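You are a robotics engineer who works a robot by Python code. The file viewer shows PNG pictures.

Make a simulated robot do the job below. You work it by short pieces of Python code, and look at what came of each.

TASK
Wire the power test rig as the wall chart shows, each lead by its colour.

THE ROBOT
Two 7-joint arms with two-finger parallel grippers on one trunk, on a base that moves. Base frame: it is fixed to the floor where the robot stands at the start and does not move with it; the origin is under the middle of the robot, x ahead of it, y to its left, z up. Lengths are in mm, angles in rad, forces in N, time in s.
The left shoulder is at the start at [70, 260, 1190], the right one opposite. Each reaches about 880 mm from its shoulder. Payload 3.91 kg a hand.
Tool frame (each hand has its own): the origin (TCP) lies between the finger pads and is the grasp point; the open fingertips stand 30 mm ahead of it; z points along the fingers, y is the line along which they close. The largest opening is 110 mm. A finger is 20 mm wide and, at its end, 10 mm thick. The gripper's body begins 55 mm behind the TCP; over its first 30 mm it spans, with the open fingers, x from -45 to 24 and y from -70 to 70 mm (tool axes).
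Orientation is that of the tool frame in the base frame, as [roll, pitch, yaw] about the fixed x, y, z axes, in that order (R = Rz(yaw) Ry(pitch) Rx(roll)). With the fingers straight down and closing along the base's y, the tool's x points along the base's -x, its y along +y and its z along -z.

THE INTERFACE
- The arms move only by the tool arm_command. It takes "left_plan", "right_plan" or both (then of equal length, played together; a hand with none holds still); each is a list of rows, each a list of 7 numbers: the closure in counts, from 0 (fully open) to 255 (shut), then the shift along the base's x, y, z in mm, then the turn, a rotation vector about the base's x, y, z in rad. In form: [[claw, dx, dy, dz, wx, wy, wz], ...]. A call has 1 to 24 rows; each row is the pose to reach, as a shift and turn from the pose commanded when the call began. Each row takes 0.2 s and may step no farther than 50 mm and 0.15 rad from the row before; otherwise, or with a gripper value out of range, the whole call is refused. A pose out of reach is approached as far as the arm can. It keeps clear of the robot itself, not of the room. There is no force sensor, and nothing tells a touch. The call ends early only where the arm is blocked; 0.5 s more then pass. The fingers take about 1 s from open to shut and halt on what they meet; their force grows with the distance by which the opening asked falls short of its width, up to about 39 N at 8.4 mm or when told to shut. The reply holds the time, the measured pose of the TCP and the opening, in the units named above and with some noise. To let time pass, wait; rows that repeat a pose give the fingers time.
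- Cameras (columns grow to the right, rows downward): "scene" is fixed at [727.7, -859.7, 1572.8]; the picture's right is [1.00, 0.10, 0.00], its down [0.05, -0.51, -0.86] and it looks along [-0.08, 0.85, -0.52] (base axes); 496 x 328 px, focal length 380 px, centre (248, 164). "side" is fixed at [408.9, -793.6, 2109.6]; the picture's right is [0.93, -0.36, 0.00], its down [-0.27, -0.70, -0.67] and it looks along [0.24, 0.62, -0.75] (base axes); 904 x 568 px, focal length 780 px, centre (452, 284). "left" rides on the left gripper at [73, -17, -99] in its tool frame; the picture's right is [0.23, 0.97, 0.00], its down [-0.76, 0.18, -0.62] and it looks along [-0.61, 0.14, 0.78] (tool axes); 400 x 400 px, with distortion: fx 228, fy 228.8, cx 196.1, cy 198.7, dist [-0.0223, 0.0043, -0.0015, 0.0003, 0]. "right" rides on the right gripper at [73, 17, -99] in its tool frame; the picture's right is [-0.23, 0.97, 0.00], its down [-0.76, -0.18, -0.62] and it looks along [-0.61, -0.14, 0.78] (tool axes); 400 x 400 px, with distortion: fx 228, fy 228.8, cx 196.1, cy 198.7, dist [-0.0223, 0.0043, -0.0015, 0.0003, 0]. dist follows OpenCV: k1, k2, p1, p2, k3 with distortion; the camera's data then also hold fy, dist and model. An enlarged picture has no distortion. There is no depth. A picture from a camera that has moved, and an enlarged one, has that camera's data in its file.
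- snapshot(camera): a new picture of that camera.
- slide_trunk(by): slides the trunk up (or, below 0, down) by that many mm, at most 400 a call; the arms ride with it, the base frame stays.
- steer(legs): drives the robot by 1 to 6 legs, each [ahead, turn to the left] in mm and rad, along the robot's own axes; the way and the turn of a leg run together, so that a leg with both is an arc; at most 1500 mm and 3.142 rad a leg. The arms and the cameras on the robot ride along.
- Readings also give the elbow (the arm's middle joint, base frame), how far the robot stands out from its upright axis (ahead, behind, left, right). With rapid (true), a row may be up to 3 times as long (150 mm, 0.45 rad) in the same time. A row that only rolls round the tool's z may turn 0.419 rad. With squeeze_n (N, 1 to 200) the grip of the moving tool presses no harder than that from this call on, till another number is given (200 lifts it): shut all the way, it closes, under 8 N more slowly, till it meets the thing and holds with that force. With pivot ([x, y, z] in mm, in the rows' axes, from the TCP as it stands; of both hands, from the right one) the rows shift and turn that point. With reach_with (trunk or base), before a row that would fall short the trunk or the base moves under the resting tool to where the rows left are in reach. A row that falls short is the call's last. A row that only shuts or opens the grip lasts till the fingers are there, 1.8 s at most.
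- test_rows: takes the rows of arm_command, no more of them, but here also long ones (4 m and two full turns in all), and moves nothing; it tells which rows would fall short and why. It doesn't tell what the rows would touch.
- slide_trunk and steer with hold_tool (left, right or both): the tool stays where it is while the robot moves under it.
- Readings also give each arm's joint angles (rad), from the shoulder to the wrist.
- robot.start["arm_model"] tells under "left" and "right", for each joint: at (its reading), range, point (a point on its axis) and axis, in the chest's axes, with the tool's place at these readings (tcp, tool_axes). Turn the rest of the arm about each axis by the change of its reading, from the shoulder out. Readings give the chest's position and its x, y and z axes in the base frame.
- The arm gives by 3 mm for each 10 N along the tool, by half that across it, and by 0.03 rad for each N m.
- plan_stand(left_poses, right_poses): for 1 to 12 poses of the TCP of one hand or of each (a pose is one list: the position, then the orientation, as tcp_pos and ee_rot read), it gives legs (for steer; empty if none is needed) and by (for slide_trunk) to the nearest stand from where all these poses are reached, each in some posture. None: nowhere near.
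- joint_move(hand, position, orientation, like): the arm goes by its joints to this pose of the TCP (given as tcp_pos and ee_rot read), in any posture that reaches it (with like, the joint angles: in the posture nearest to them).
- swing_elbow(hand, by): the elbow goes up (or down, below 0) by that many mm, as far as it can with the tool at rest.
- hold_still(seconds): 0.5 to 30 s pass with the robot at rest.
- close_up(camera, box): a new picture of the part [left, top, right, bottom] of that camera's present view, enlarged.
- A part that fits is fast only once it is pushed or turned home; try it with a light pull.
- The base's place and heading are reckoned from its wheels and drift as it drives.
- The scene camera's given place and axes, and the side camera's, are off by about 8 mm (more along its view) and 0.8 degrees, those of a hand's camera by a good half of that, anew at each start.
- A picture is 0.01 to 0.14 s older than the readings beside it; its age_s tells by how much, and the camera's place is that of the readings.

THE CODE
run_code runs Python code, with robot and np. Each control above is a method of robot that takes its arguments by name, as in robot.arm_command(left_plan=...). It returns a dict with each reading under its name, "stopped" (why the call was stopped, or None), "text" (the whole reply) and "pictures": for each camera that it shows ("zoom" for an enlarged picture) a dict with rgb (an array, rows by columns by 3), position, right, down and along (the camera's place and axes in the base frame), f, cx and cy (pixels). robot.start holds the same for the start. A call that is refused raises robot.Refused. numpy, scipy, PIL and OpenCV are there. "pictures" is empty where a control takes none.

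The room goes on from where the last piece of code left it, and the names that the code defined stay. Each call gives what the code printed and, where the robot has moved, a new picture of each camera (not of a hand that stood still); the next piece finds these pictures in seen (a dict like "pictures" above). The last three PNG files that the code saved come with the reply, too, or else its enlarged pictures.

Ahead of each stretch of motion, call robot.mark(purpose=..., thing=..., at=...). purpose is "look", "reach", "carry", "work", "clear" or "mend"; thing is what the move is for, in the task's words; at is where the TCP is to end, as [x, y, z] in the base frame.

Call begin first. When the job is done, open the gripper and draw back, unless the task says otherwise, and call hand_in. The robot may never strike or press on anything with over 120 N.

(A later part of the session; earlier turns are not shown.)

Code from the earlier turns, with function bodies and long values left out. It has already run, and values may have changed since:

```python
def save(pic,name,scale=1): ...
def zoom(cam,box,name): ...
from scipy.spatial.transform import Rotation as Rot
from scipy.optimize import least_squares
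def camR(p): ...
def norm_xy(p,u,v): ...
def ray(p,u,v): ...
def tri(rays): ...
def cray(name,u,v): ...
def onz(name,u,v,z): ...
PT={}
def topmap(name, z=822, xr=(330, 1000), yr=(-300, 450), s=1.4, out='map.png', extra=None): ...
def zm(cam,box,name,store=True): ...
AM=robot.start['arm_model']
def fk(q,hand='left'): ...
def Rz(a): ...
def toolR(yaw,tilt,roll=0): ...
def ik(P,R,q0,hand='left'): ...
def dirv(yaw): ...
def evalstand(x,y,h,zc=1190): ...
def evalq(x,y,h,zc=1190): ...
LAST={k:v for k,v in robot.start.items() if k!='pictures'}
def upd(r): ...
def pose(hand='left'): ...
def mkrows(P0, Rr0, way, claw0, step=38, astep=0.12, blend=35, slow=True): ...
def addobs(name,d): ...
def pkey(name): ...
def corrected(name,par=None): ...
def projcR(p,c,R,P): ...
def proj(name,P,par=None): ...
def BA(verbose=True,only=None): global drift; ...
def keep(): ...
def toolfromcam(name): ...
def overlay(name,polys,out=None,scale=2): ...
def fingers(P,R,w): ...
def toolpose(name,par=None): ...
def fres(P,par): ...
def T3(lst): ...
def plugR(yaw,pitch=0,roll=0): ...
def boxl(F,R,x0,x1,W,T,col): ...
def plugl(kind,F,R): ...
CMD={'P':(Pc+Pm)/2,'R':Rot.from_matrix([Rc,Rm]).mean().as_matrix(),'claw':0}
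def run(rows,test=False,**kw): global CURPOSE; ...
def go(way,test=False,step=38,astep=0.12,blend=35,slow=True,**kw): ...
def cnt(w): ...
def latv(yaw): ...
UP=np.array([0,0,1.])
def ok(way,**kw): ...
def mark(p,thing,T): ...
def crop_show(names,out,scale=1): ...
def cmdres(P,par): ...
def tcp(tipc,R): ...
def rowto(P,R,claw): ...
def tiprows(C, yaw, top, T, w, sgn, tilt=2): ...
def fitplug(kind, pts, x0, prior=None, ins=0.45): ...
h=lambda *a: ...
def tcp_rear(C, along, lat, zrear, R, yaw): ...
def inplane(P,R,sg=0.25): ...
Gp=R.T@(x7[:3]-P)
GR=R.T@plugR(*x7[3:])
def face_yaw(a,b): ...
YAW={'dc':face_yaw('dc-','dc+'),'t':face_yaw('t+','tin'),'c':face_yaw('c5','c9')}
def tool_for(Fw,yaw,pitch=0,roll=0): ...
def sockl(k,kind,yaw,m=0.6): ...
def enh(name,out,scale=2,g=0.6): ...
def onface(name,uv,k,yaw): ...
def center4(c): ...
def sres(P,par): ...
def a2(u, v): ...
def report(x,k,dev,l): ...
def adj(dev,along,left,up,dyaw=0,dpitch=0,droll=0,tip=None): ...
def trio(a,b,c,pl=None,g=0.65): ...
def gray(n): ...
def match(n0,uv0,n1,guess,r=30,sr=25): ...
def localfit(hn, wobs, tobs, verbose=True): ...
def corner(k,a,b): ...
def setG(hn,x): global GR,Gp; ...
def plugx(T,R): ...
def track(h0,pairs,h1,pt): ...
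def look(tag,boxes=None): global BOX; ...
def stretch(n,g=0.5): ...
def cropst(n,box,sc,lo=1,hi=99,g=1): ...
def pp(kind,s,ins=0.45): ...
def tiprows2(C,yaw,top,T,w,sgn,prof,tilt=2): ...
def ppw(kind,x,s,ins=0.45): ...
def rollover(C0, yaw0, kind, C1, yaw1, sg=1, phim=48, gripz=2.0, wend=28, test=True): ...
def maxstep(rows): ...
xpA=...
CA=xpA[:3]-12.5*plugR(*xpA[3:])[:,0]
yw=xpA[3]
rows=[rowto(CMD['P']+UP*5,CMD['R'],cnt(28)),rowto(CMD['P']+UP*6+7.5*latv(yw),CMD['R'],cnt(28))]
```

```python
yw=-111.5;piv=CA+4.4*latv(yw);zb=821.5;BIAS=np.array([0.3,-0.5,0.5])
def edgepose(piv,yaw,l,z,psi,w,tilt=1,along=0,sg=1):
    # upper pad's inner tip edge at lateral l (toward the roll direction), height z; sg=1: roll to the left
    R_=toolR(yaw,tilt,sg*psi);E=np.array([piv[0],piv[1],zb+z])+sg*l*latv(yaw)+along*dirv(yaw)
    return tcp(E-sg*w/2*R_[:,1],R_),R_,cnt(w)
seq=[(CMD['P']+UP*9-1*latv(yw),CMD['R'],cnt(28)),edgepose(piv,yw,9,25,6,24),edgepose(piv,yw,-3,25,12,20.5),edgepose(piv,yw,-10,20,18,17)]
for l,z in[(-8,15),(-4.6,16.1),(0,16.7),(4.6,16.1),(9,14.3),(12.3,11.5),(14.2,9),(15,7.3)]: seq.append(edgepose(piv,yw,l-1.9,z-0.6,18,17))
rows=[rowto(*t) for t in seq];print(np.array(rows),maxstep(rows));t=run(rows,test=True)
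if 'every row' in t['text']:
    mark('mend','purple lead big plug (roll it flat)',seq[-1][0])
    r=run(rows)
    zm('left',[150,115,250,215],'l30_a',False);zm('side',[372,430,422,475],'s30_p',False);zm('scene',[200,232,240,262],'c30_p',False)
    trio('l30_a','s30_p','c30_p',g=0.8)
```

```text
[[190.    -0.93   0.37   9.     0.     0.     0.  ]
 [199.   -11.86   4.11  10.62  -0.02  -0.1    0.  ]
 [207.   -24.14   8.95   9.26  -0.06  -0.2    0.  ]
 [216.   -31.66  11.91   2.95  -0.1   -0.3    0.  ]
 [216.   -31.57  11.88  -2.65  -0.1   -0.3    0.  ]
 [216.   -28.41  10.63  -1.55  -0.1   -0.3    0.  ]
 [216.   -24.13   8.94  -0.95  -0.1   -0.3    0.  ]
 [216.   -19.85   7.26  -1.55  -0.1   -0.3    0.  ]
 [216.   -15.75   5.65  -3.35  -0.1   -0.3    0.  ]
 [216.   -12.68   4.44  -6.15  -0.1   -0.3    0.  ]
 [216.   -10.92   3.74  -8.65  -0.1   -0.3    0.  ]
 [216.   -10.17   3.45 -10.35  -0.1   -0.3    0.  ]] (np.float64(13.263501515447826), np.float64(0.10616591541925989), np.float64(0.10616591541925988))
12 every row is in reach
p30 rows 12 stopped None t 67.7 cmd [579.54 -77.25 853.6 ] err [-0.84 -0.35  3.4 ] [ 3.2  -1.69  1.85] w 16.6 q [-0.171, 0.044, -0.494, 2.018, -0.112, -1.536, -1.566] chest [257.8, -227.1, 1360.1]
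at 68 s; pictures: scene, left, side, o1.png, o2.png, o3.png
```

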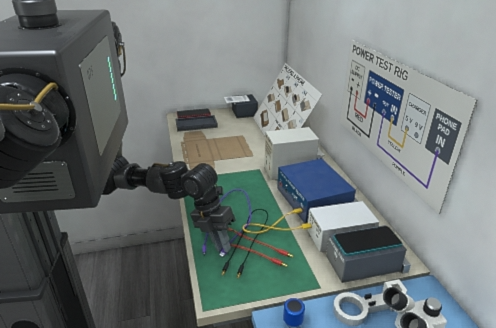

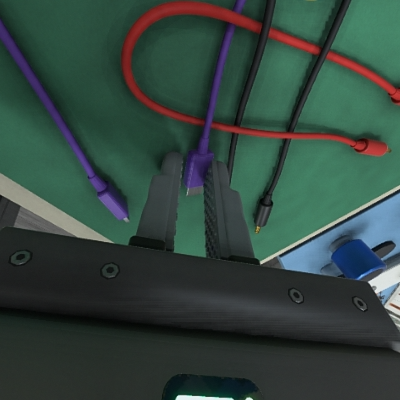

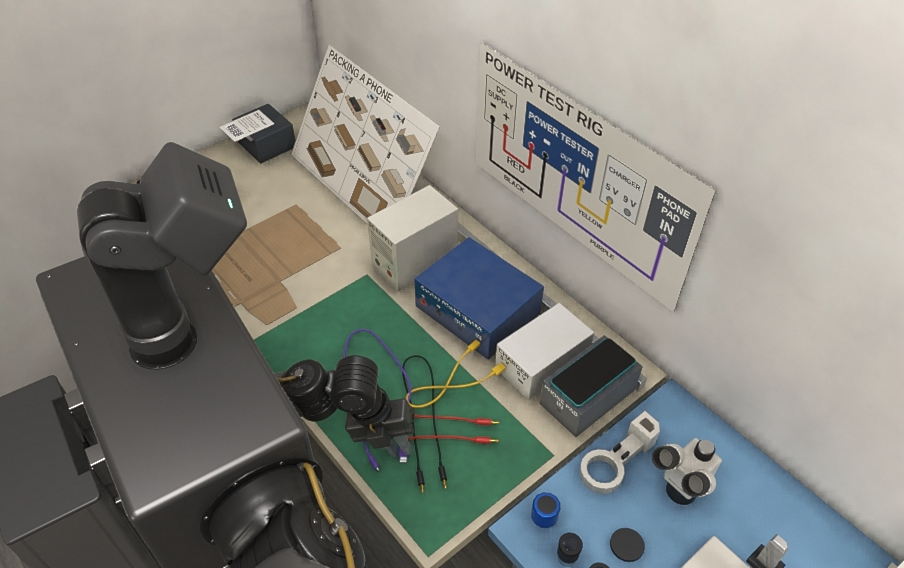

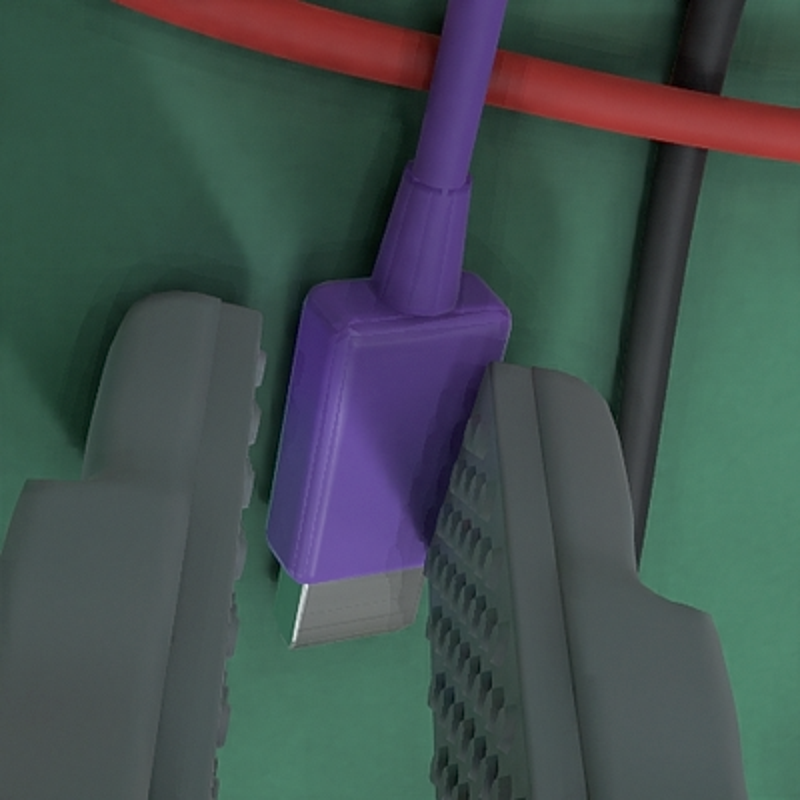

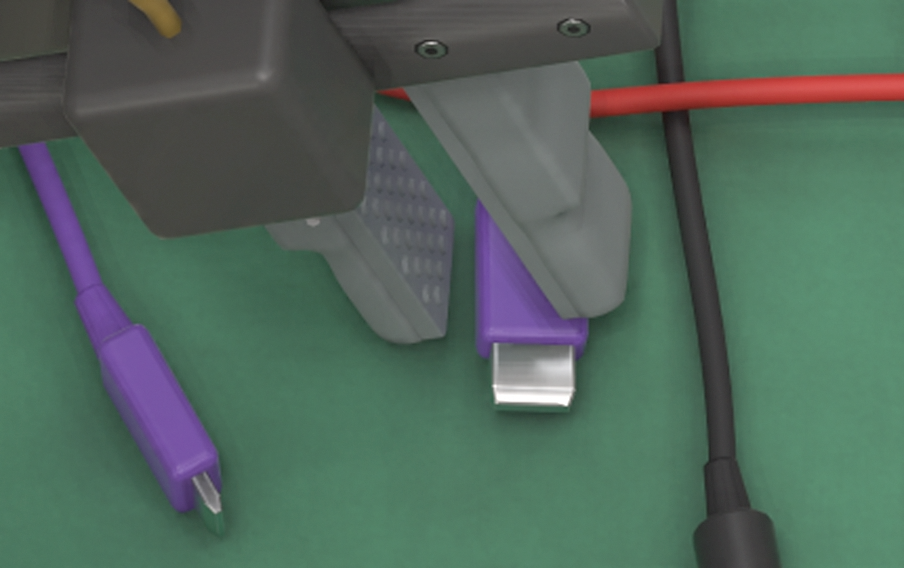

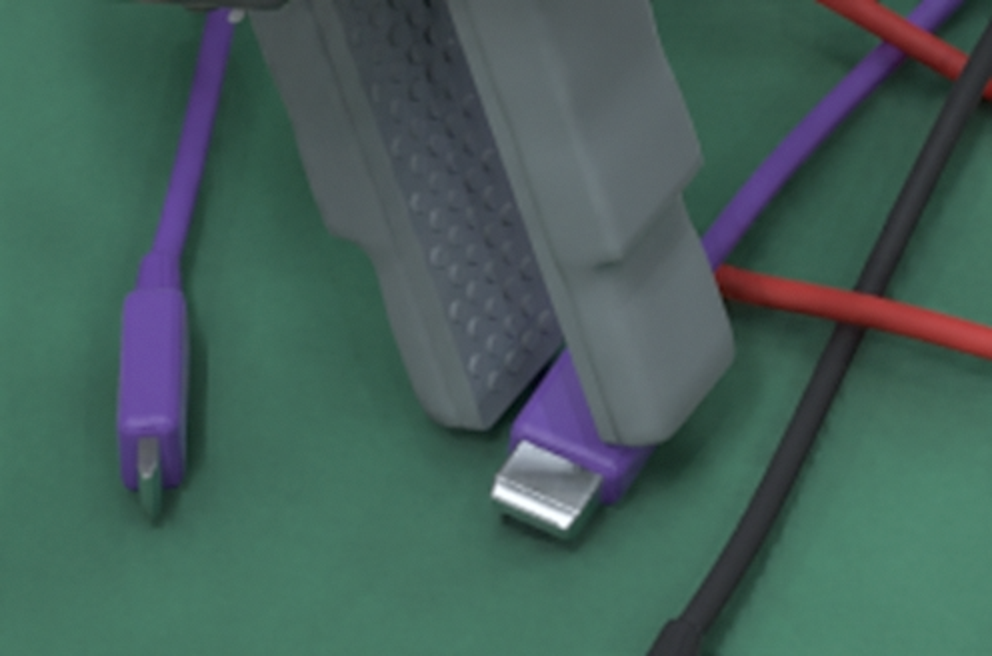

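```python
x30=fitplug('A',[('s30_p',(0,-1,1),(478,334),2),('s30_p',(0,1,1),(587,338),2),('s30_p',(0,-1,-1),(480,359),3),('s30_p',[7.3,6,2.25],(575,388),2),('s30_p',[7.3,-6,2.25],(493,386),2),
 ('c30_p',(0,-1,1),h(511,424),1),('c30_p',(0,1,1),h(612,468),1),('c30_p',(0,1,-1),h(613,502),1),('c30_p',[7.3,6,2.25],h(580,508),1),('c30_p',[7.3,-6,2.25],h(498,476),1)],[588,-96,826,-110,0,0])
T,R=localfit('l30_a',[('l30_a',ppw('A',x30,s_),h(*uv),2.5) for s_,uv in [((-1,-1,1),(342,330)),((-1,1,1),(512,318)),((0,-1,1),(300,584)),((0,-1,-1),(267,545)),((-1,-1,-1),(310,286)),((-1,1,-1),(478,272))]],
  [('s30_p',np.array([-9.7,8.7,30]),(564,319),2),('s30_p',np.array([-9.7,-8.7,30]),(446,335),2),('c30_p',np.array([-9.7,8.7,30]),h(602,440),1),('c30_p',np.array([-9.7,-8.7,30]),h(484,431),1)])
Rp=plugR(*x30[3:])
for q in [(-10,8.4,30),(10,8.4,30),(-10,-8.4,30),(10,-8.4,30)]: print(q,'in plug frame',Rp.T@(T+R@q-x30[:3]),(T+R@q)[2])
```

```text
A [ 587.03  -95.13  826.9  -106.99   -0.85   -6.45] sd [0.13 0.31 0.37 1.04 1.54 1.5 ] res [ 1.4  0.6 -0.9 -1.  -0.9  0.1 -0.1  0.3 -0.7  1.1 -0.1 -0.8  3.  -1.2  0.6  1.2 -0.3  0.7 -2.1 -0.6]
local [ 1.42 -2.08  1.05] sd [0.18 0.17 0.19] res [-0.9  1.5  0.7  0.8 -1.3  0.7 -0.8 -1.9 -1.6  0.4 -0.5  0.5 -2.6  1.1  0.2  1.3 -2.1  0.1  1.5 -1.1] bias [-0.47 -1.1   2.93]
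(-10, 8.4, 30) in plug frame [-2.08  3.42  4.23] 830.7484720525547
(10, 8.4, 30) in plug frame [-22.01   5.09   3.86] 830.4976558946828
(-10, -8.4, 30) in plug frame [ -3.23 -11.81  -2.76] 825.5368230187552
(10, -8.4, 30) in plug frame [-23.16 -10.14  -3.12] 825.2860068608834
at 68 s; pictures: none, as the robot has not moved
```

```python
yw=-107.3;R_=toolR(yw,1,18);tipc=CMD['P']+30*CMD['R'][:,2]
seq=[(tipc+UP*z+l*latv(yw)-30*R_[:,2],R_,cnt(17)) for l,z in[(-0.3,2.0),(0,3.0),(2,3.0),(4,2.9),(6,2.6)]]
rows=[rowto(*t) for t in seq];print(np.array(rows))
r=run(rows)
zm('left',[150,115,250,215],'l31_a',False);zm('side',[372,430,422,475],'s31_p',False);zm('scene',[200,232,240,262],'c31_p',False)
trio('l31_a','s31_p','c31_p',g=0.8)
```

```text
[[216.    -0.55  -0.54   2.    -0.     0.     0.07]
 [216.    -0.26  -0.63   3.    -0.     0.     0.07]
 [216.     1.65  -1.22   3.    -0.     0.     0.07]
 [216.     3.56  -1.82   2.9   -0.     0.     0.07]
 [216.     5.47  -2.41   2.6   -0.     0.     0.07]]
p31 rows 5 stopped None t 69.0 cmd [585.01 -79.66 856.2 ] err [ 1.09 -0.34  1.  ] [ 3.31 -1.47 -7.45] w 17.0 q [-0.127, 0.08, -0.56, 2.004, -0.08, -1.539, -1.454] chest [258.4, -226.4, 1359.2]
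at 69 s; pictures: scene, left, side, o1.png, o2.png, o3.png
```

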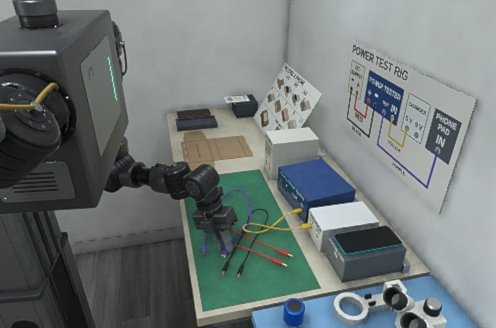

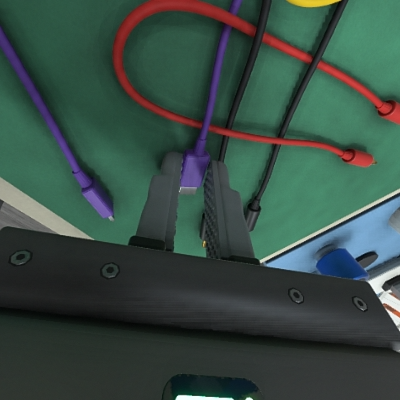

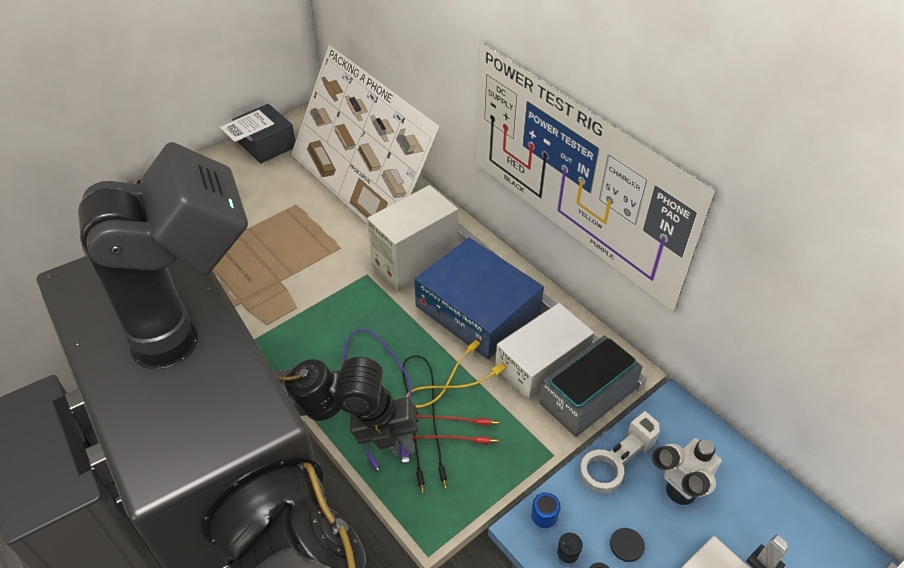

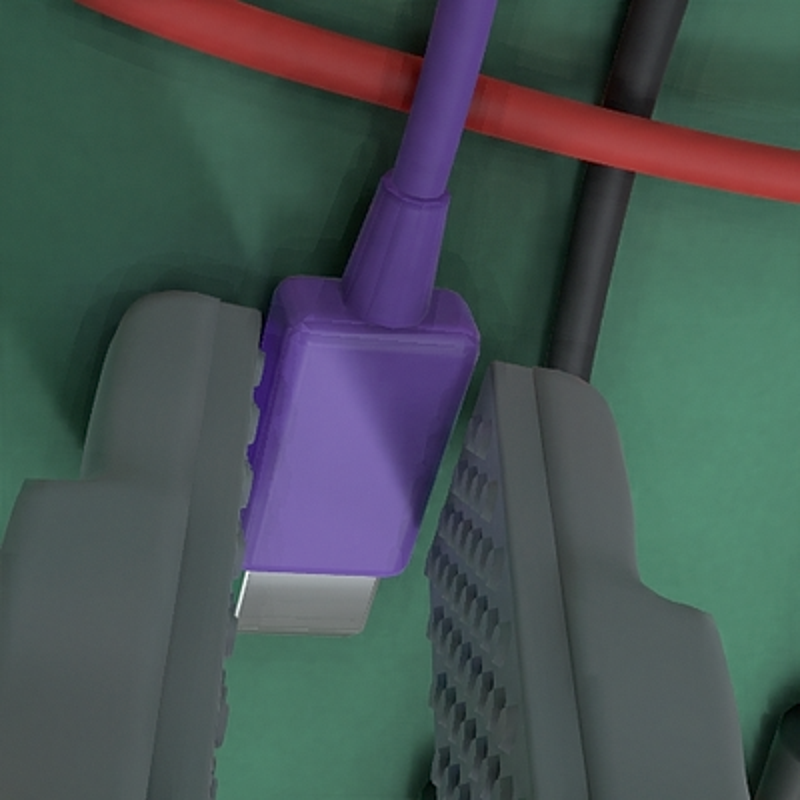

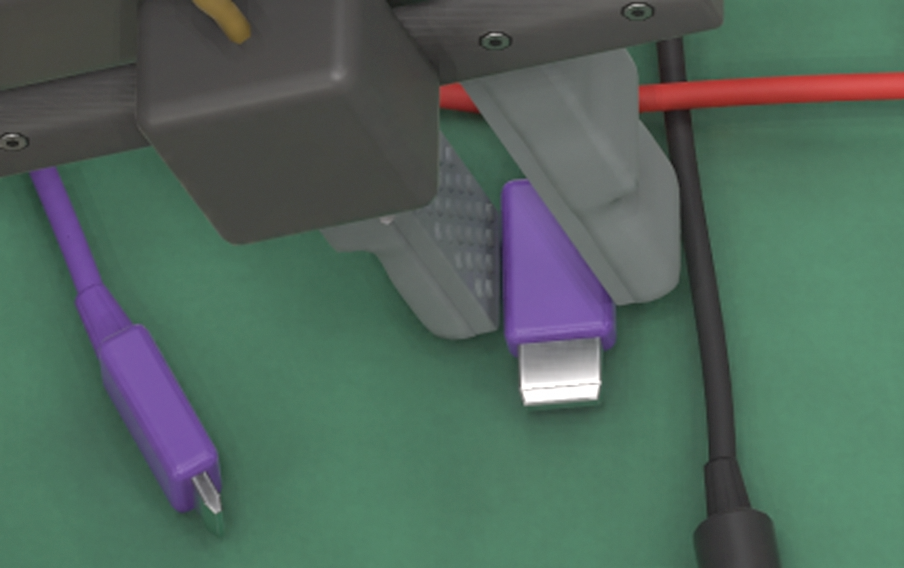

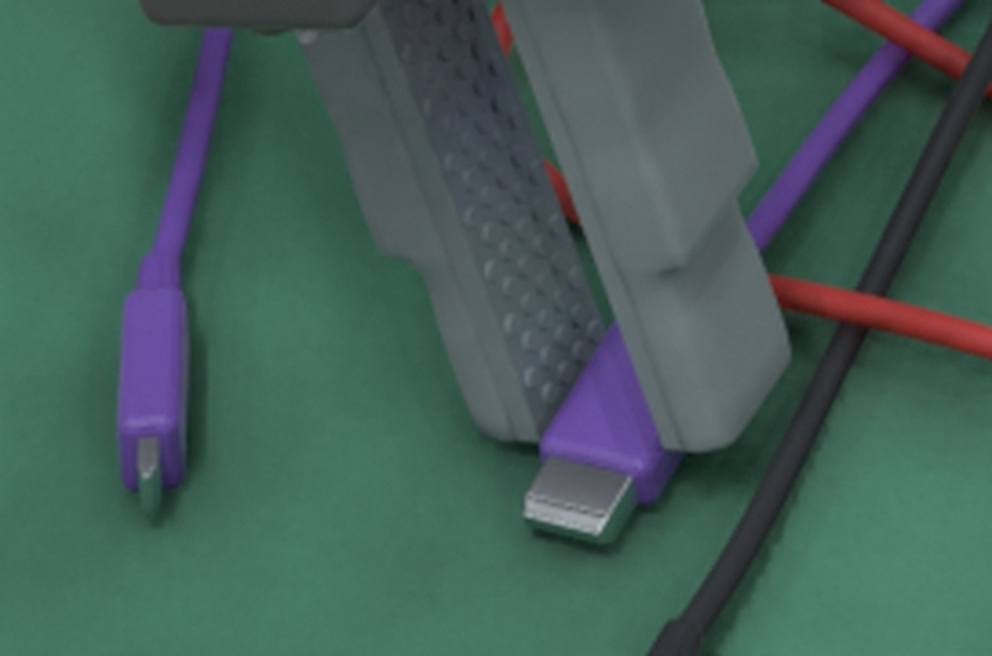

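```python
zm('left',[150,115,250,215],'l31_c',False);print('still',match('l31_a',(185,230),'l31_c',(185,230),r=60,sr=10))
x31=fitplug('A',[('s31_p',(0,-1,1),(507,332),2),('s31_p',(0,1,1),(614,326),2),('s31_p',(0,-1,-1),(510,357),3),('s31_p',(-1,-1,1),(502,181),2),('s31_p',[7.3,6,2.25],(601,384),2),('s31_p',[7.3,-6,2.25],(521,388),2),
 ('c31_p',(0,-1,1),h(541,444),1),('c31_p',(0,1,1),h(652,464),1),('c31_p',(0,1,-1),h(652,505),1),('c31_p',[7.3,6,2.25],h(614,510),1),('c31_p',[7.3,-6,2.25],h(527,492),1)],x30)
T,R=localfit('l31_a',[('l31_a',ppw('A',x31,s_),h(*uv),2.5) for s_,uv in [((-1,-1,1),(291,329)),((-1,1,1),(480,343)),((0,1,1),(404,576)),((-1,-1,-1),(278,277)),((-1,1,-1),(459,289))]],
  [('s31_p',np.array([-9.7,8.8,30]),(617,305),2),('s31_p',np.array([-9.7,-8.8,30]),(498,330),2),('c31_p',np.array([-9.7,8.8,30]),h(665,448),1),('c31_p',np.array([-9.7,-8.8,30]),h(541,441),1)])
Rp=plugR(*x31[3:])
for q in [(-10,8.5,30),(10,8.5,30),(-10,-8.5,30),(10,-8.5,30)]: print(q,'in plug frame',Rp.T@(T+R@q-x31[:3]),(T+R@q)[2])
```

```text
still (array([184.97, 230.06]), 0.9982131123542786)
A [ 591.61  -95.11  825.92 -106.3    -3.88    3.77] sd [0.1  0.28 0.36 0.55 1.09 1.21] res [ 0.   1.6 -1.5 -0.   0.7 -0.2  0.1  1.   1.  -1.8 -0.4 -0.2  0.3 -2.8 -1.5  0.7  1.7  0.1 -0.4  1.8  0.2 -0.1]
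local [0.77 0.05 0.43] sd [0.18 0.18 0.2 ] res [ 0.3  0.1  0.5 -0.1  0.6 -0.1 -0.5 -0.3  0.2  0.2 -1.2  0.6  1.2 -0.3 -1.4 -0.3  2.1 -0. ] bias [ 1.34 -0.02  0.45]
(-10, 8.5, 30) in plug frame [-2.83  7.94  4.25] 830.861508553656
(10, 8.5, 30) in plug frame [-22.76   8.41   2.6 ] 830.6018301605654
(-10, -8.5, 30) in plug frame [-2.87 -8.54  0.07] 825.6204649016566
(10, -8.5, 30) in plug frame [-22.8   -8.07  -1.58] 825.360786508566
at 69 s; pictures: 233_zoom.png
```

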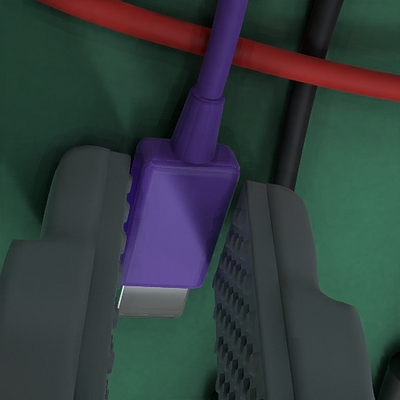

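```python
BIAS=np.array([0.9,-0.1,0.5]);yw=-106.6
Cn=x31[:3]-13*dirv(yw);seq=[]
for psi,z,l in[(13,824.5,-8.4),(8,823.4,-8.4),(3.5,822.6,-8.45),(0,822.2,-8.5)]:
    R_=toolR(yw,2,psi);E=np.array([Cn[0],Cn[1],z])+l*latv(yw);seq.append((tcp(E+8.5*R_[:,1],R_),R_,cnt(17)))
seq.append((seq[-1][0],seq[-1][1],255))
rows=[rowto(*t) for t in seq];print(np.array(rows));t=run(rows,test=True)
if 'every row' in t['text']:
    mark('reach','purple lead big plug',seq[-1][0])
    r=run(rows)
    zm('left',[158,130,232,204],'l32_a',False);zm('side',[372,430,422,475],'s32_p',False);zm('scene',[200,232,240,262],'c32_p',False)
    trio('l32_a','s32_p','c32_p',g=0.7)
```

```text
[[216.     3.14   0.07  -1.08   0.01   0.09   0.01]
 [216.     5.73  -0.7   -2.43   0.03   0.17   0.01]
 [216.     8.    -1.37  -3.66   0.06   0.25   0.01]
 [216.     9.72  -1.89  -4.52   0.08   0.31   0.01]
 [255.     9.72  -1.89  -4.52   0.08   0.31   0.01]]
5 every row is in reach
p32 rows 5 stopped None t 71.1 cmd [594.72 -81.55 851.68] err [ 0.88 -1.45  3.62] [ 5.02 -7.33 -0.9 ] w 14.6 q [0.002, -0.059, -0.504, 1.841, -0.08, -1.866, -1.496] chest [258.1, -226.3, 1359.1]
at 71 s; pictures: scene, left, side, o1.png, o2.png, o3.png
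```

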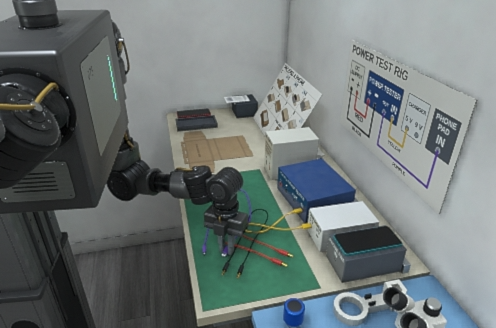

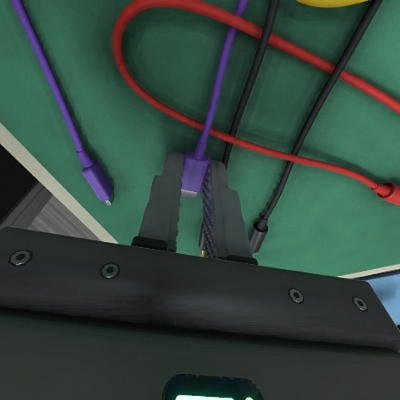

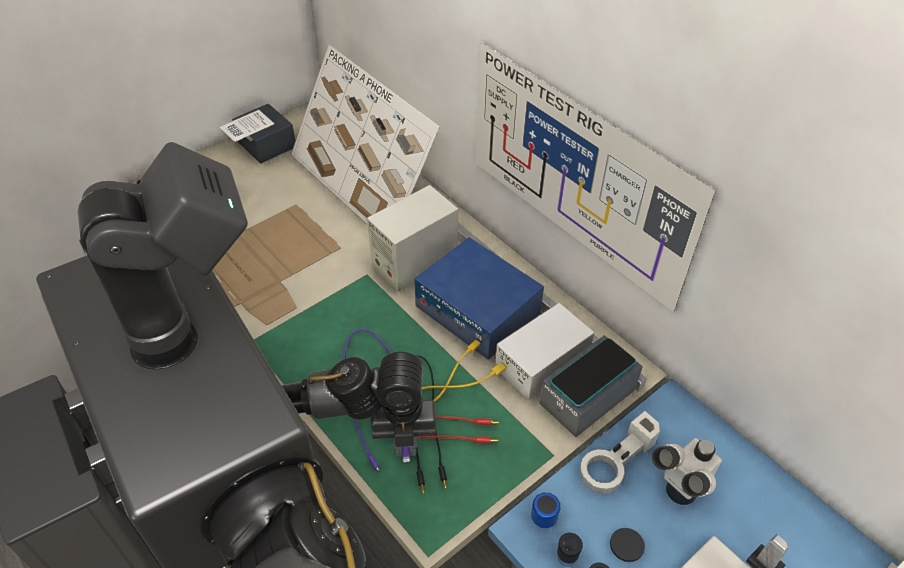

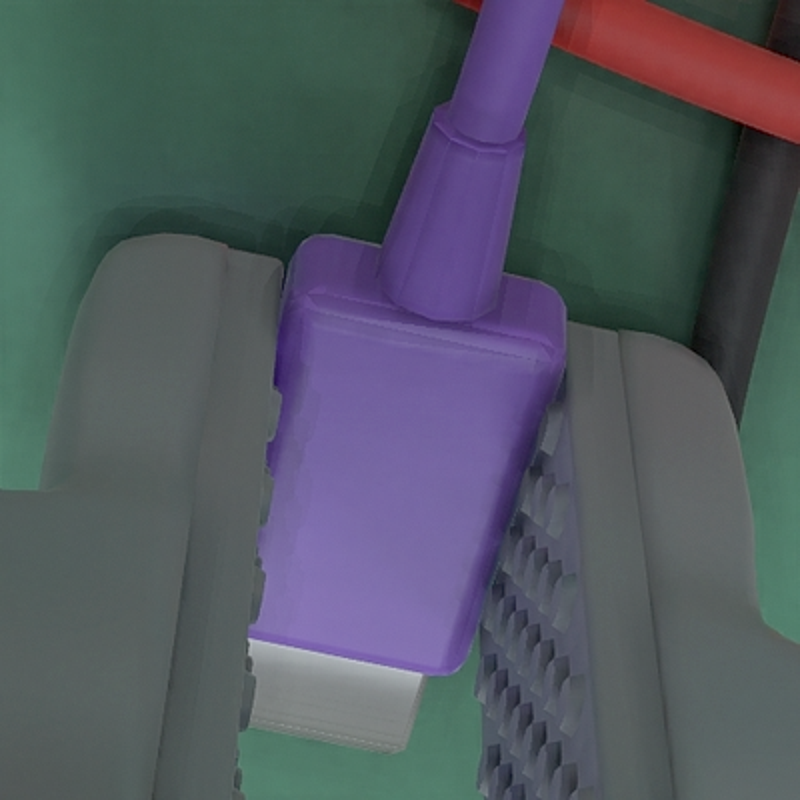

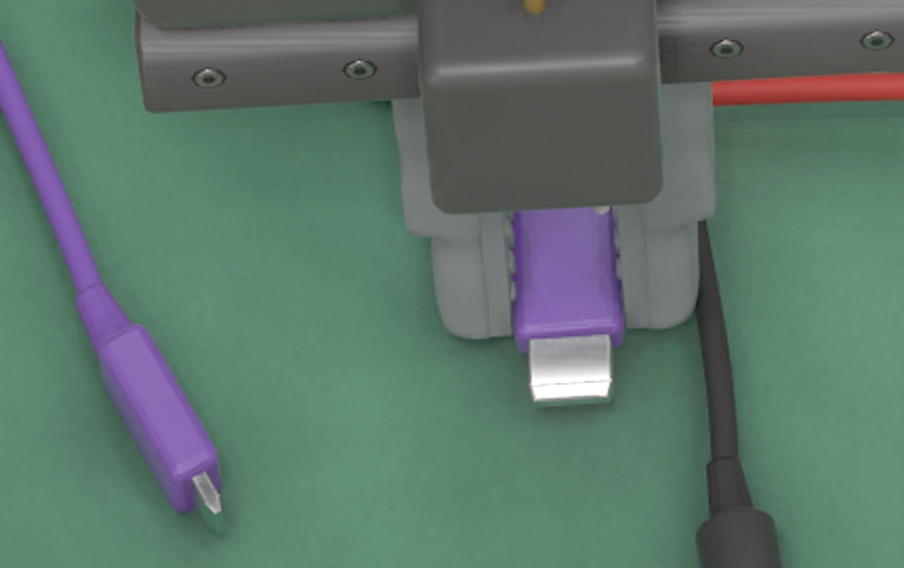

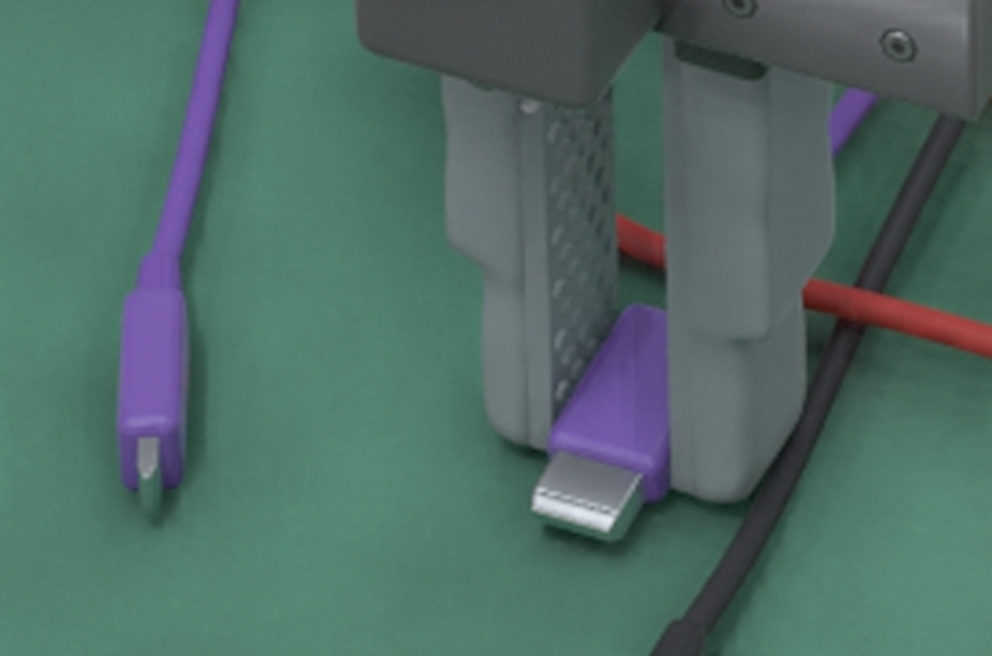

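```python
x32=fitplug('A',[('s32_p',(0,-1,1),(516,330),2),('s32_p',(0,1,1),(623,323),2),('s32_p',(0,-1,-1),(519,354),3),('s32_p',[7.3,6,2.25],(611,380),2),('s32_p',[7.3,-6,2.25],(531,385),2),
 ('c32_p',(0,-1,1),h(551,439),1),('c32_p',(0,1,1),h(660,461),1),('c32_p',(0,1,-1),h(661,503),1),('c32_p',(-1,-1,1),h(630,305),1),('c32_p',[7.3,6,2.25],h(620,506),1),('c32_p',[7.3,-6,2.25],h(533,488),1)],x31)
T,R=localfit('l32_a',[('l32_a',ppw('A',x32,s_),h(*uv),2.5) for s_,uv in [((-1,-1,1),(285,312)),((-1,1,1),(563,363)),((0,1,1),(460,677)),((-1,-1,-1),(303,232)),((-1,1,-1),(563,288))]],
  [('s32_p',np.array([-9.7,8.2,30]),(624,328),2),('s32_p',np.array([-9.7,-8.2,30]),(513,336),2),('c32_p',np.array([-9.7,8.2,30]),h(671,490),1)])
ip=inplane(T,R)
x32=fitplug('A',[('l32_a',s_,h(*uv),2.5) for s_,uv in [((-1,-1,1),(285,312)),((-1,1,1),(563,363)),((0,1,1),(460,677)),((-1,-1,-1),(303,232)),((-1,1,-1),(563,288)),([-35.,0,0],(481,124))]]+[('s32_p',(0,-1,1),(516,330),2),('s32_p',(0,1,1),(623,323),2),('s32_p',[7.3,6,2.25],(611,380),2),('s32_p',[7.3,-6,2.25],(531,385),2),
 ('c32_p',(0,-1,1),h(551,439),1),('c32_p',(0,1,1),h(660,461),1),('c32_p',(0,1,-1),h(661,503),1),('c32_p',(-1,-1,1),h(630,305),1)],x32,ip)
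setG('l32_a',x32);print(Gp,GR)
# tester motion by template matching against the first pictures
PT0={k:v.copy() for k,v in PT.items()}
def retester(tag):
    zs=zm('side',[410,280,500,350],'s%s_T'%tag,False);zc=zm('scene',[260,145,335,215],'c%s_T'%tag,False)
    return 's%s_T'%tag,'c%s_T'%tag
def devmove(keys,pairs,rad=(22,9)):
    o=[]
    for k in keys:
        X=PT0[k] if isinstance(k,str) else np.array(k)
        for (n0,n1),r_ in zip(pairs,rad):
            u0=proj(n0,X);uv,q=match(n0,u0,n1,u0,r=r_,sr=int(1.2*r_)+6)
            if q>0.8: o.append((X,n1,uv))
            else: print('weak',k,n1,round(q,2))
    c=np.mean([a[0] for a in o],0)
    f=lambda x,X:c+Rz(x[2])@(X-c)+[x[0],x[1],0]
    s=least_squares(lambda x:np.concatenate([proj(n,f(x,X))-uv for X,n,uv in o]),np.zeros(3),x_scale=[1,1,.01]);print('moved',s.x[:2],np.degrees(s.x[2]),'rms',s.fun.std().round(2))
    return (lambda X:f(s.x,X)),np.degrees(s.x[2])
YAW0=dict(YAW)
a,b=retester(32)
f,dy=devmove(['t+','t-','tout',PT0['tin']+UP*14,PT0['tout']+UP*13],[('s_tester',a),('c_dev1',b)])
for k in['t+','t-','tout','tin']: PT[k]=f(PT0[k]);print(k,PT[k])
YAW['t']=YAW0['t']+dy
```

```text
A [ 592.8   -96.2   827.63 -106.45   -2.56    3.81] sd [0.1  0.3  0.35 0.5  0.79 1.12] res [ 0.3  1.2 -1.2  0.2  1.   0.3  0.8 -1.3 -0.7 -0.1 -0.8 -2.1 -1.5  0.4  0.9 -0.2  0.2  0.4  0.4  1.6  0.9 -0.3]
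local [ 0.88 -1.42 -1.05] sd [0.17 0.17 0.19] res [ 1.4 -2.9 -0.   0.2 -0.6  2.1  0.8 -0.3  0.9  1.4  1.4  0.6  0.4 -0.1  0.9 -1.1] bias [ 1.56 -1.6   3.07]
A [ 592.83  -96.03  827.34 -106.08   -3.7     2.23] sd [0.09 0.15 0.19 0.26 0.77 0.89] res [ 1.  -2.2 -0.1 -0.3 -0.2  0.8 -0.2 -0.3  0.2  0.4 -1.1  1.2  0.6  1.2 -0.8  0.6  1.2 -0.8 -0.3  0.  -0.5 -2.  -0.9  1.6  1.1  0.3 -0.1 -0.9  0.7
 -0.2]
[-12.6    0.16  27.76] [[-1.    0.01 -0.09]
 [ 0.01  1.   -0.03]
 [ 0.09 -0.03 -1.  ]]
moved [ 1.41 -0.12] 0.48904551834369314 rms 0.28
t+ [734.79 221.4  858.29]
t- [754.6  182.01 858.26]
tout [781.26 128.11 858.23]
tin [803.59  83.47 858.24]
at 71 s; pictures: 240_zoom.png, 241_zoom.png
```

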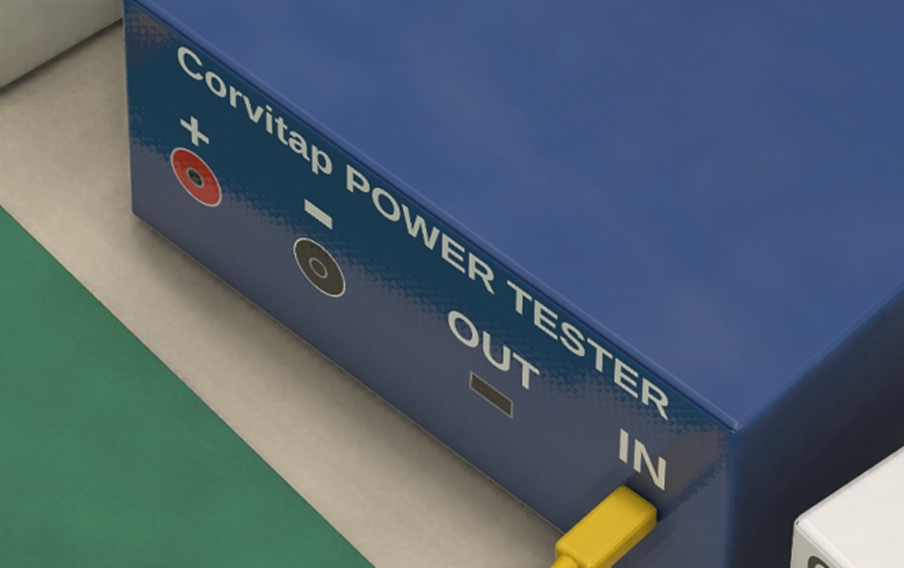

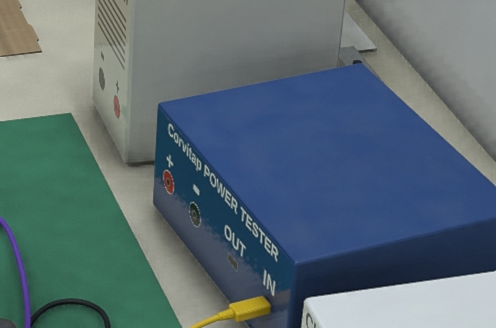

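```python
BIAS=np.array([0,-0.4,0.5])
Tt,Rt=tool_for(PT['tout']-(9.5+11)*dirv(YAW['t']),YAW['t']);Ts,_=tool_for(PT['tout']+10*dirv(YAW['t']),YAW['t'])
way=[(CMD['P']+UP*45+[8,4,0],toolR(-98,3),255),(np.array([665,-25,918.]),toolR(-35,4),255),(np.array([712,75,918.]),toolR(18,5),255),(Tt-20*dirv(YAW['t'])+UP*10,Rt,255),(Tt,Rt,255)]
rows=mkrows(CMD['P'],CMD['R'],way,255,step=30,astep=0.135);print(len(rows),maxstep(rows))
if ok(way+[(Ts,Rt,255)],astep=0.15):
    mark('carry','purple lead big plug',Tt)
    r=run(rows)
    n=look(33,[[158,160,232,234],[435,308,480,343],[270,186,306,210]])
    trio(*n)
```

```text
20 (np.float64(29.374677023276732), np.float64(0.13746021178509088), np.float64(0.1374618596678366))
left hand would fall short: row 8, 9, 10, 11, 12, 13, 14, 15, 16, 17, 18, 19 (row 8: the arm would meet the robot's body; short by 11.0 mm and 0.14 rad; another posture of the arm reaches the last pose; with reach_with the robot looks for a place from which the rows are in reach)
at 71 s; pictures: scene, side
```

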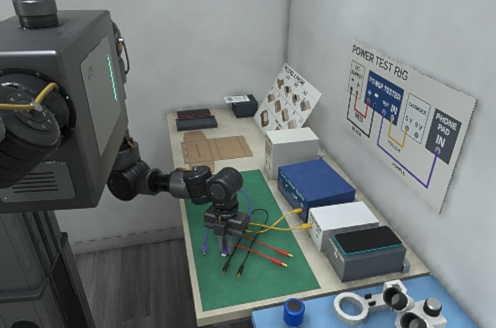

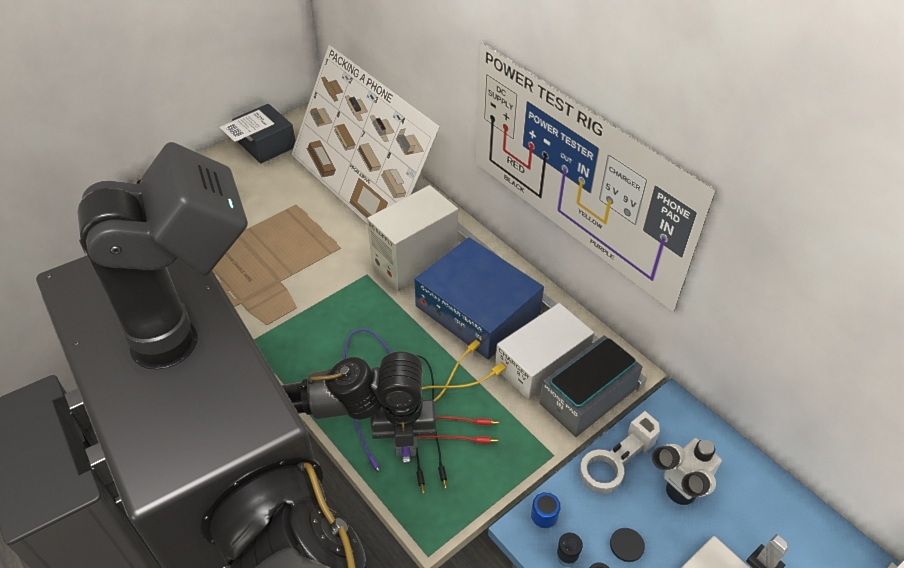

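```python
def chest():
    return np.array(LAST['chest position']),np.array(LAST['chest axes']).T
def selfmotion(q0,P=None,R=None,sgn=1,N=140,st=0.06):
    c,B=chest();rg=np.array(AM['left']['range']);q=np.array(q0,float)
    p0,r0,_,_=fk(q)
    if P is not None: p0=B.T@(P-c);r0=B.T@R
    out=[];nprev=None
    for i in range(N):
        for it in range(8 if i==0 else 3):
            p,r,pts,ax=fk(q);J=np.vstack([np.cross(ax,p-pts).T/300,ax.T]);e=np.r_[(p0-p)/300,Rot.from_matrix(r0@r.T).as_rotvec()];q=q+np.linalg.pinv(J)@e
        nv=np.linalg.svd(J)[2][-1]
        if nprev is None: nv=nv*np.sign(nv[0])*sgn
        else: nv=nv*np.sign(nv@nprev)
        nprev=nv;out.append((q.copy(),B@pts[3]+c,np.min(np.minimum(q-rg[:,0],rg[:,1]-q))));q=q+st*nv
    return out
for sg in(1,-1):
    print('dir',sg)
    for q,el,m in selfmotion(LAST['left_joint angles'],sgn=sg,N=110)[::7]: print(q,el.round(),round(m,2))
```

```text
dir 1
[ 0.   -0.06 -0.5   1.84 -0.08 -1.87 -1.5 ] [306.  12. 982.] 0.14
[ 0.06  0.02 -0.67  1.84  0.26 -1.87 -1.65] [318.  40. 983.] 0.14
[ 0.13  0.08 -0.84  1.82  0.59 -1.89 -1.81] [338.  65. 986.] 0.12
[ 0.23  0.12 -1.02  1.79  0.92 -1.93 -1.96] [365.  85. 994.] 0.08
[ 0.34  0.15 -1.21  1.76  1.24 -1.99 -2.09] [ 399.  101. 1007.] 0.02
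[ 0.48  0.17 -1.43  1.71  1.54 -2.08 -2.19] [ 438.  113. 1026.] -0.08
[ 0.63  0.16 -1.67  1.65  1.82 -2.21 -2.24] [ 479.  119. 1052.] -0.35
[ 0.78  0.12 -1.92  1.6   2.06 -2.36 -2.24] [ 521.  115. 1083.] -0.59
[ 0.93  0.05 -2.19  1.54  2.27 -2.52 -2.18] [ 557.   99. 1117.] -0.81
[ 1.04 -0.06 -2.46  1.5   2.48 -2.68 -2.08] [ 585.   70. 1149.] -1.01
[ 1.13 -0.19 -2.72  1.45  2.68 -2.81 -1.94] [ 602.   30. 1175.] -1.22
[ 1.17 -0.34 -2.99  1.42  2.89 -2.91 -1.76] [ 607.  -16. 1193.] -1.42
[ 1.18 -0.49 -3.26  1.41  3.1  -2.95 -1.57] [ 599.  -62. 1202.] -1.63
[ 1.13 -0.62 -3.54  1.42  3.3  -2.93 -1.39] [ 582. -105. 1200.] -1.83
[ 1.04 -0.74 -3.84  1.44  3.48 -2.87 -1.23] [ 558. -139. 1191.] -2.01
[ 0.91 -0.82 -4.16  1.46  3.64 -2.79 -1.1 ] [ 531. -164. 1176.] -2.18
dir -1
[ 0.   -0.06 -0.5   1.84 -0.08 -1.87 -1.5 ] [306.  12. 982.] 0.14
[-0.03 -0.15 -0.34  1.83 -0.42 -1.88 -1.34] [302. -18. 986.] 0.13
[-0.04 -0.25 -0.17  1.81 -0.75 -1.9  -1.18] [308. -50. 993.] 0.1
[-0.02 -0.36  0.01  1.78 -1.08 -1.95 -1.04] [ 321.  -83. 1005.] 0.04
[ 0.02 -0.48  0.21  1.73 -1.4  -2.03 -0.92] [ 342. -116. 1022.] -0.08
[ 0.09 -0.61  0.44  1.68 -1.68 -2.14 -0.84] [ 369. -146. 1045.] -0.21
[ 0.19 -0.72  0.71  1.63 -1.92 -2.27 -0.82] [ 399. -170. 1072.] -0.45
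[ 0.33 -0.81  1.02  1.58 -2.11 -2.4  -0.84] [ 430. -184. 1100.] -0.64
[ 0.5  -0.86  1.33  1.54 -2.27 -2.52 -0.89] [ 460. -188. 1125.] -0.81
[ 0.67 -0.87  1.66  1.51 -2.42 -2.64 -0.96] [ 489. -184. 1148.] -0.96
[ 0.84 -0.84  1.98  1.48 -2.57 -2.74 -1.05] [ 518. -172. 1168.] -1.1
[ 0.99 -0.78  2.3   1.45 -2.73 -2.84 -1.16] [ 546. -152. 1185.] -1.26
[ 1.1  -0.68  2.61  1.42 -2.9  -2.91 -1.31] [ 572. -121. 1197.] -1.44
[ 1.16 -0.55  2.9   1.41 -3.09 -2.95 -1.49] [ 593.  -82. 1202.] -1.63
[ 1.18 -0.4   3.18  1.42 -3.3  -2.93 -1.68] [ 605.  -37. 1198.] -1.83
[ 1.15 -0.26  3.44  1.44 -3.51 -2.86 -1.86] [ 606.   10. 1185.] -2.04
at 71 s; pictures: none, as the robot has not moved
```

```python
cands={
'a':[(CMD['P']+UP*40+[14,6,0],toolR(-103,3),255),(np.array([700,-45,908.]),toolR(-65,5),255),(np.array([730,20,912.]),toolR(-20,10),255),(np.array([728,88,912.]),toolR(18,10),255),(Tt-14*dirv(YAW['t'])+UP*8,Rt,255),(Tt,Rt,255)],
'b':[(CMD['P']+UP*40+[14,6,0],toolR(-103,3),255),(np.array([660,-40,905.]),toolR(-65,14),255),(np.array([700,20,910.]),toolR(-20,22),255),(np.array([718,85,910.]),toolR(18,18),255),(Tt-14*dirv(YAW['t'])+UP*8,Rt,255),(Tt,Rt,255)]}
for k,way in cands.items(): print(k,ok(way+[(Ts,Rt,255)],astep=0.15,step=45))
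```

```text
left hand would fall short: row 12, 13, 14, 15, 16, 17, 18, 19 (row 12: the arm would meet the robot's body; short by 13.0 mm and 0.14 rad; another posture of the arm reaches the last pose; with reach_with the robot looks for a place from which the rows are in reach)
a False
b True
at 71 s; pictures: scene, side
```

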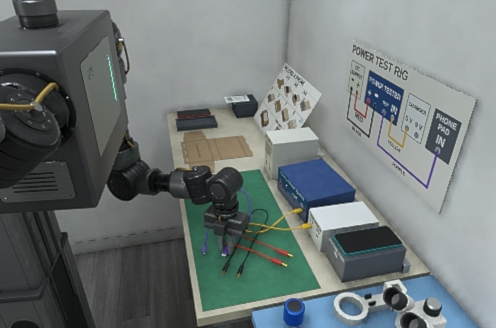

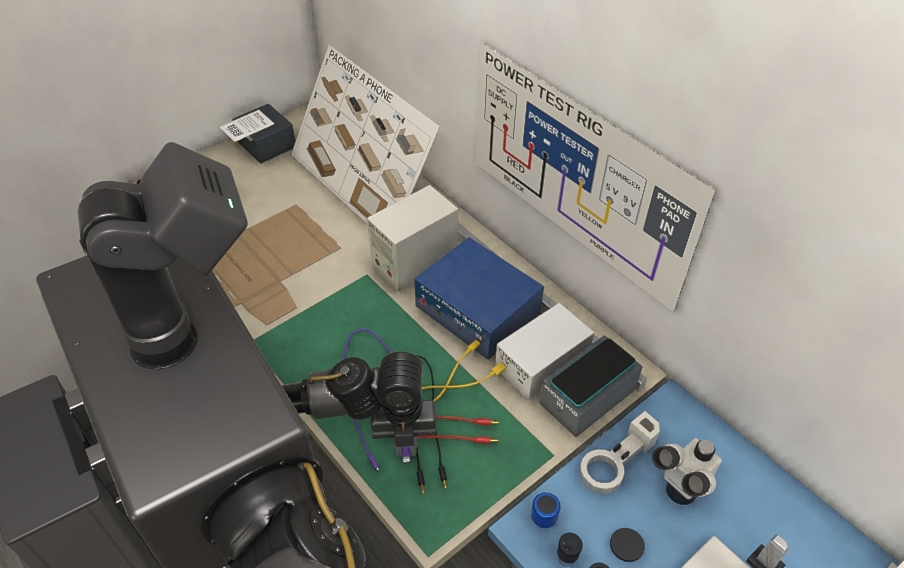

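```python
way=cands['b'];rows=mkrows(CMD['P'],CMD['R'],way,255,step=30,astep=0.135);print(len(rows),maxstep(rows))
t=run(rows,test=True)
if 'every row' in t['text'] and len(rows)<=24:
    mark('carry','purple lead big plug',Tt)
    r=run(rows)
    n=look(33,[[158,160,232,234],[435,308,480,343],[270,186,306,210]])
    trio(*n)
```

```text
21 (np.float64(26.249513430919208), np.float64(0.13668465354702952), np.float64(0.16013788318245442))
21 left hand would fall short: row 19 (row 19: the arm would meet the robot's body; short by 7.0 mm and 0.035 rad; another posture of the arm reaches the last pose; with reach_with the robot looks for a place from which the rows are in reach)
at 71 s; pictures: scene, side
```

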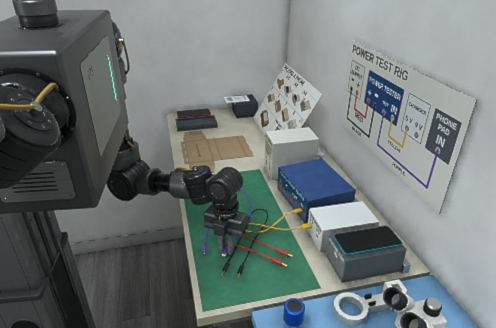

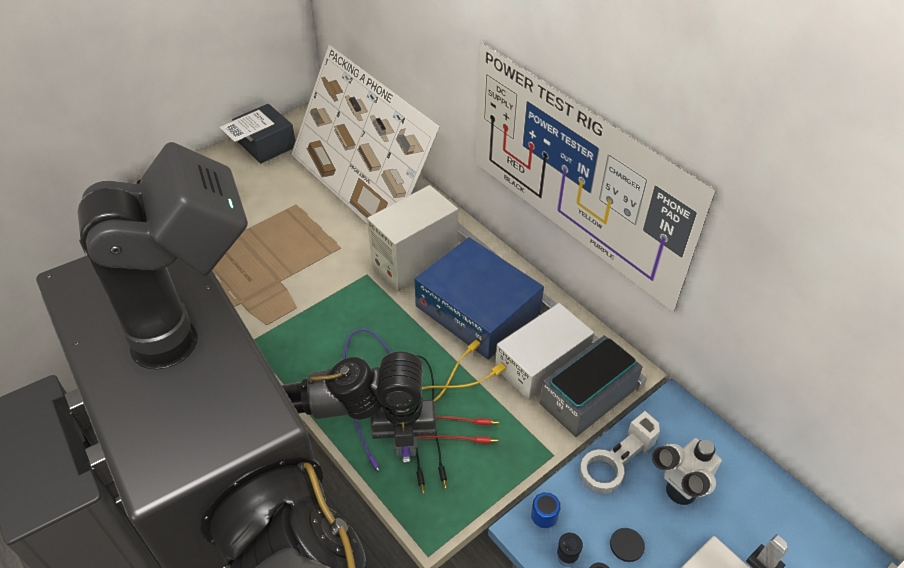

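```python
for dzt in(40,55):
    P0=CMD['P']+UP*dzt
    way=[(np.array([660,-40,905.]),toolR(-65,14),255),(np.array([700,20,910.]),toolR(-20,20),255),(np.array([718,85,910.]),toolR(18,16),255),(Tt-14*dirv(YAW['t'])+UP*8,Rt,255),(Tt,Rt,255)]
    for extra in(0,3):
        Rx=Rot.from_rotvec(np.radians(extra)*latv(26)).as_matrix()@Rt
        w2=way[:-2]+[(way[-2][0],Rx,255),(Tt,Rx,255)]
        rows=mkrows(P0,CMD['R'],w2,255,step=30,astep=0.125)
        print(dzt,extra,maxstep(rows));t=run(rows,test=True)
```

```text
40 0 (np.float64(19.237839502692307), np.float64(0.12275831792550673), np.float64(0.14054014150191865))
22 every row is in reach
40 3 (np.float64(15.922760423908194), np.float64(0.1244714911158475), np.float64(0.14563309795451576))
22 every row is in reach
55 0 (np.float64(19.237839502692307), np.float64(0.12275831792550673), np.float64(0.14054014150191865))
22 left hand would fall short: row 11, 12, 13, 14, 15, 16 (row 11: the arm would meet the robot's body; short by 11.0 mm and 0.122 rad; another posture of the arm reaches the last pose; with reach_with the robot looks for a place from which the rows are in reach)
55 3 (np.float64(15.922760423908194), np.float64(0.1244714911158475), np.float64(0.14563309795451576))
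22 left hand would fall short: row 11, 12, 13, 14, 15, 16, 17, 18 (row 11: the arm would meet the robot's body; short by 11.0 mm and 0.122 rad; another posture of the arm reaches the last pose; with reach_with the robot looks for a place from which the rows are in reach)
at 71 s; pictures: scene, side
```

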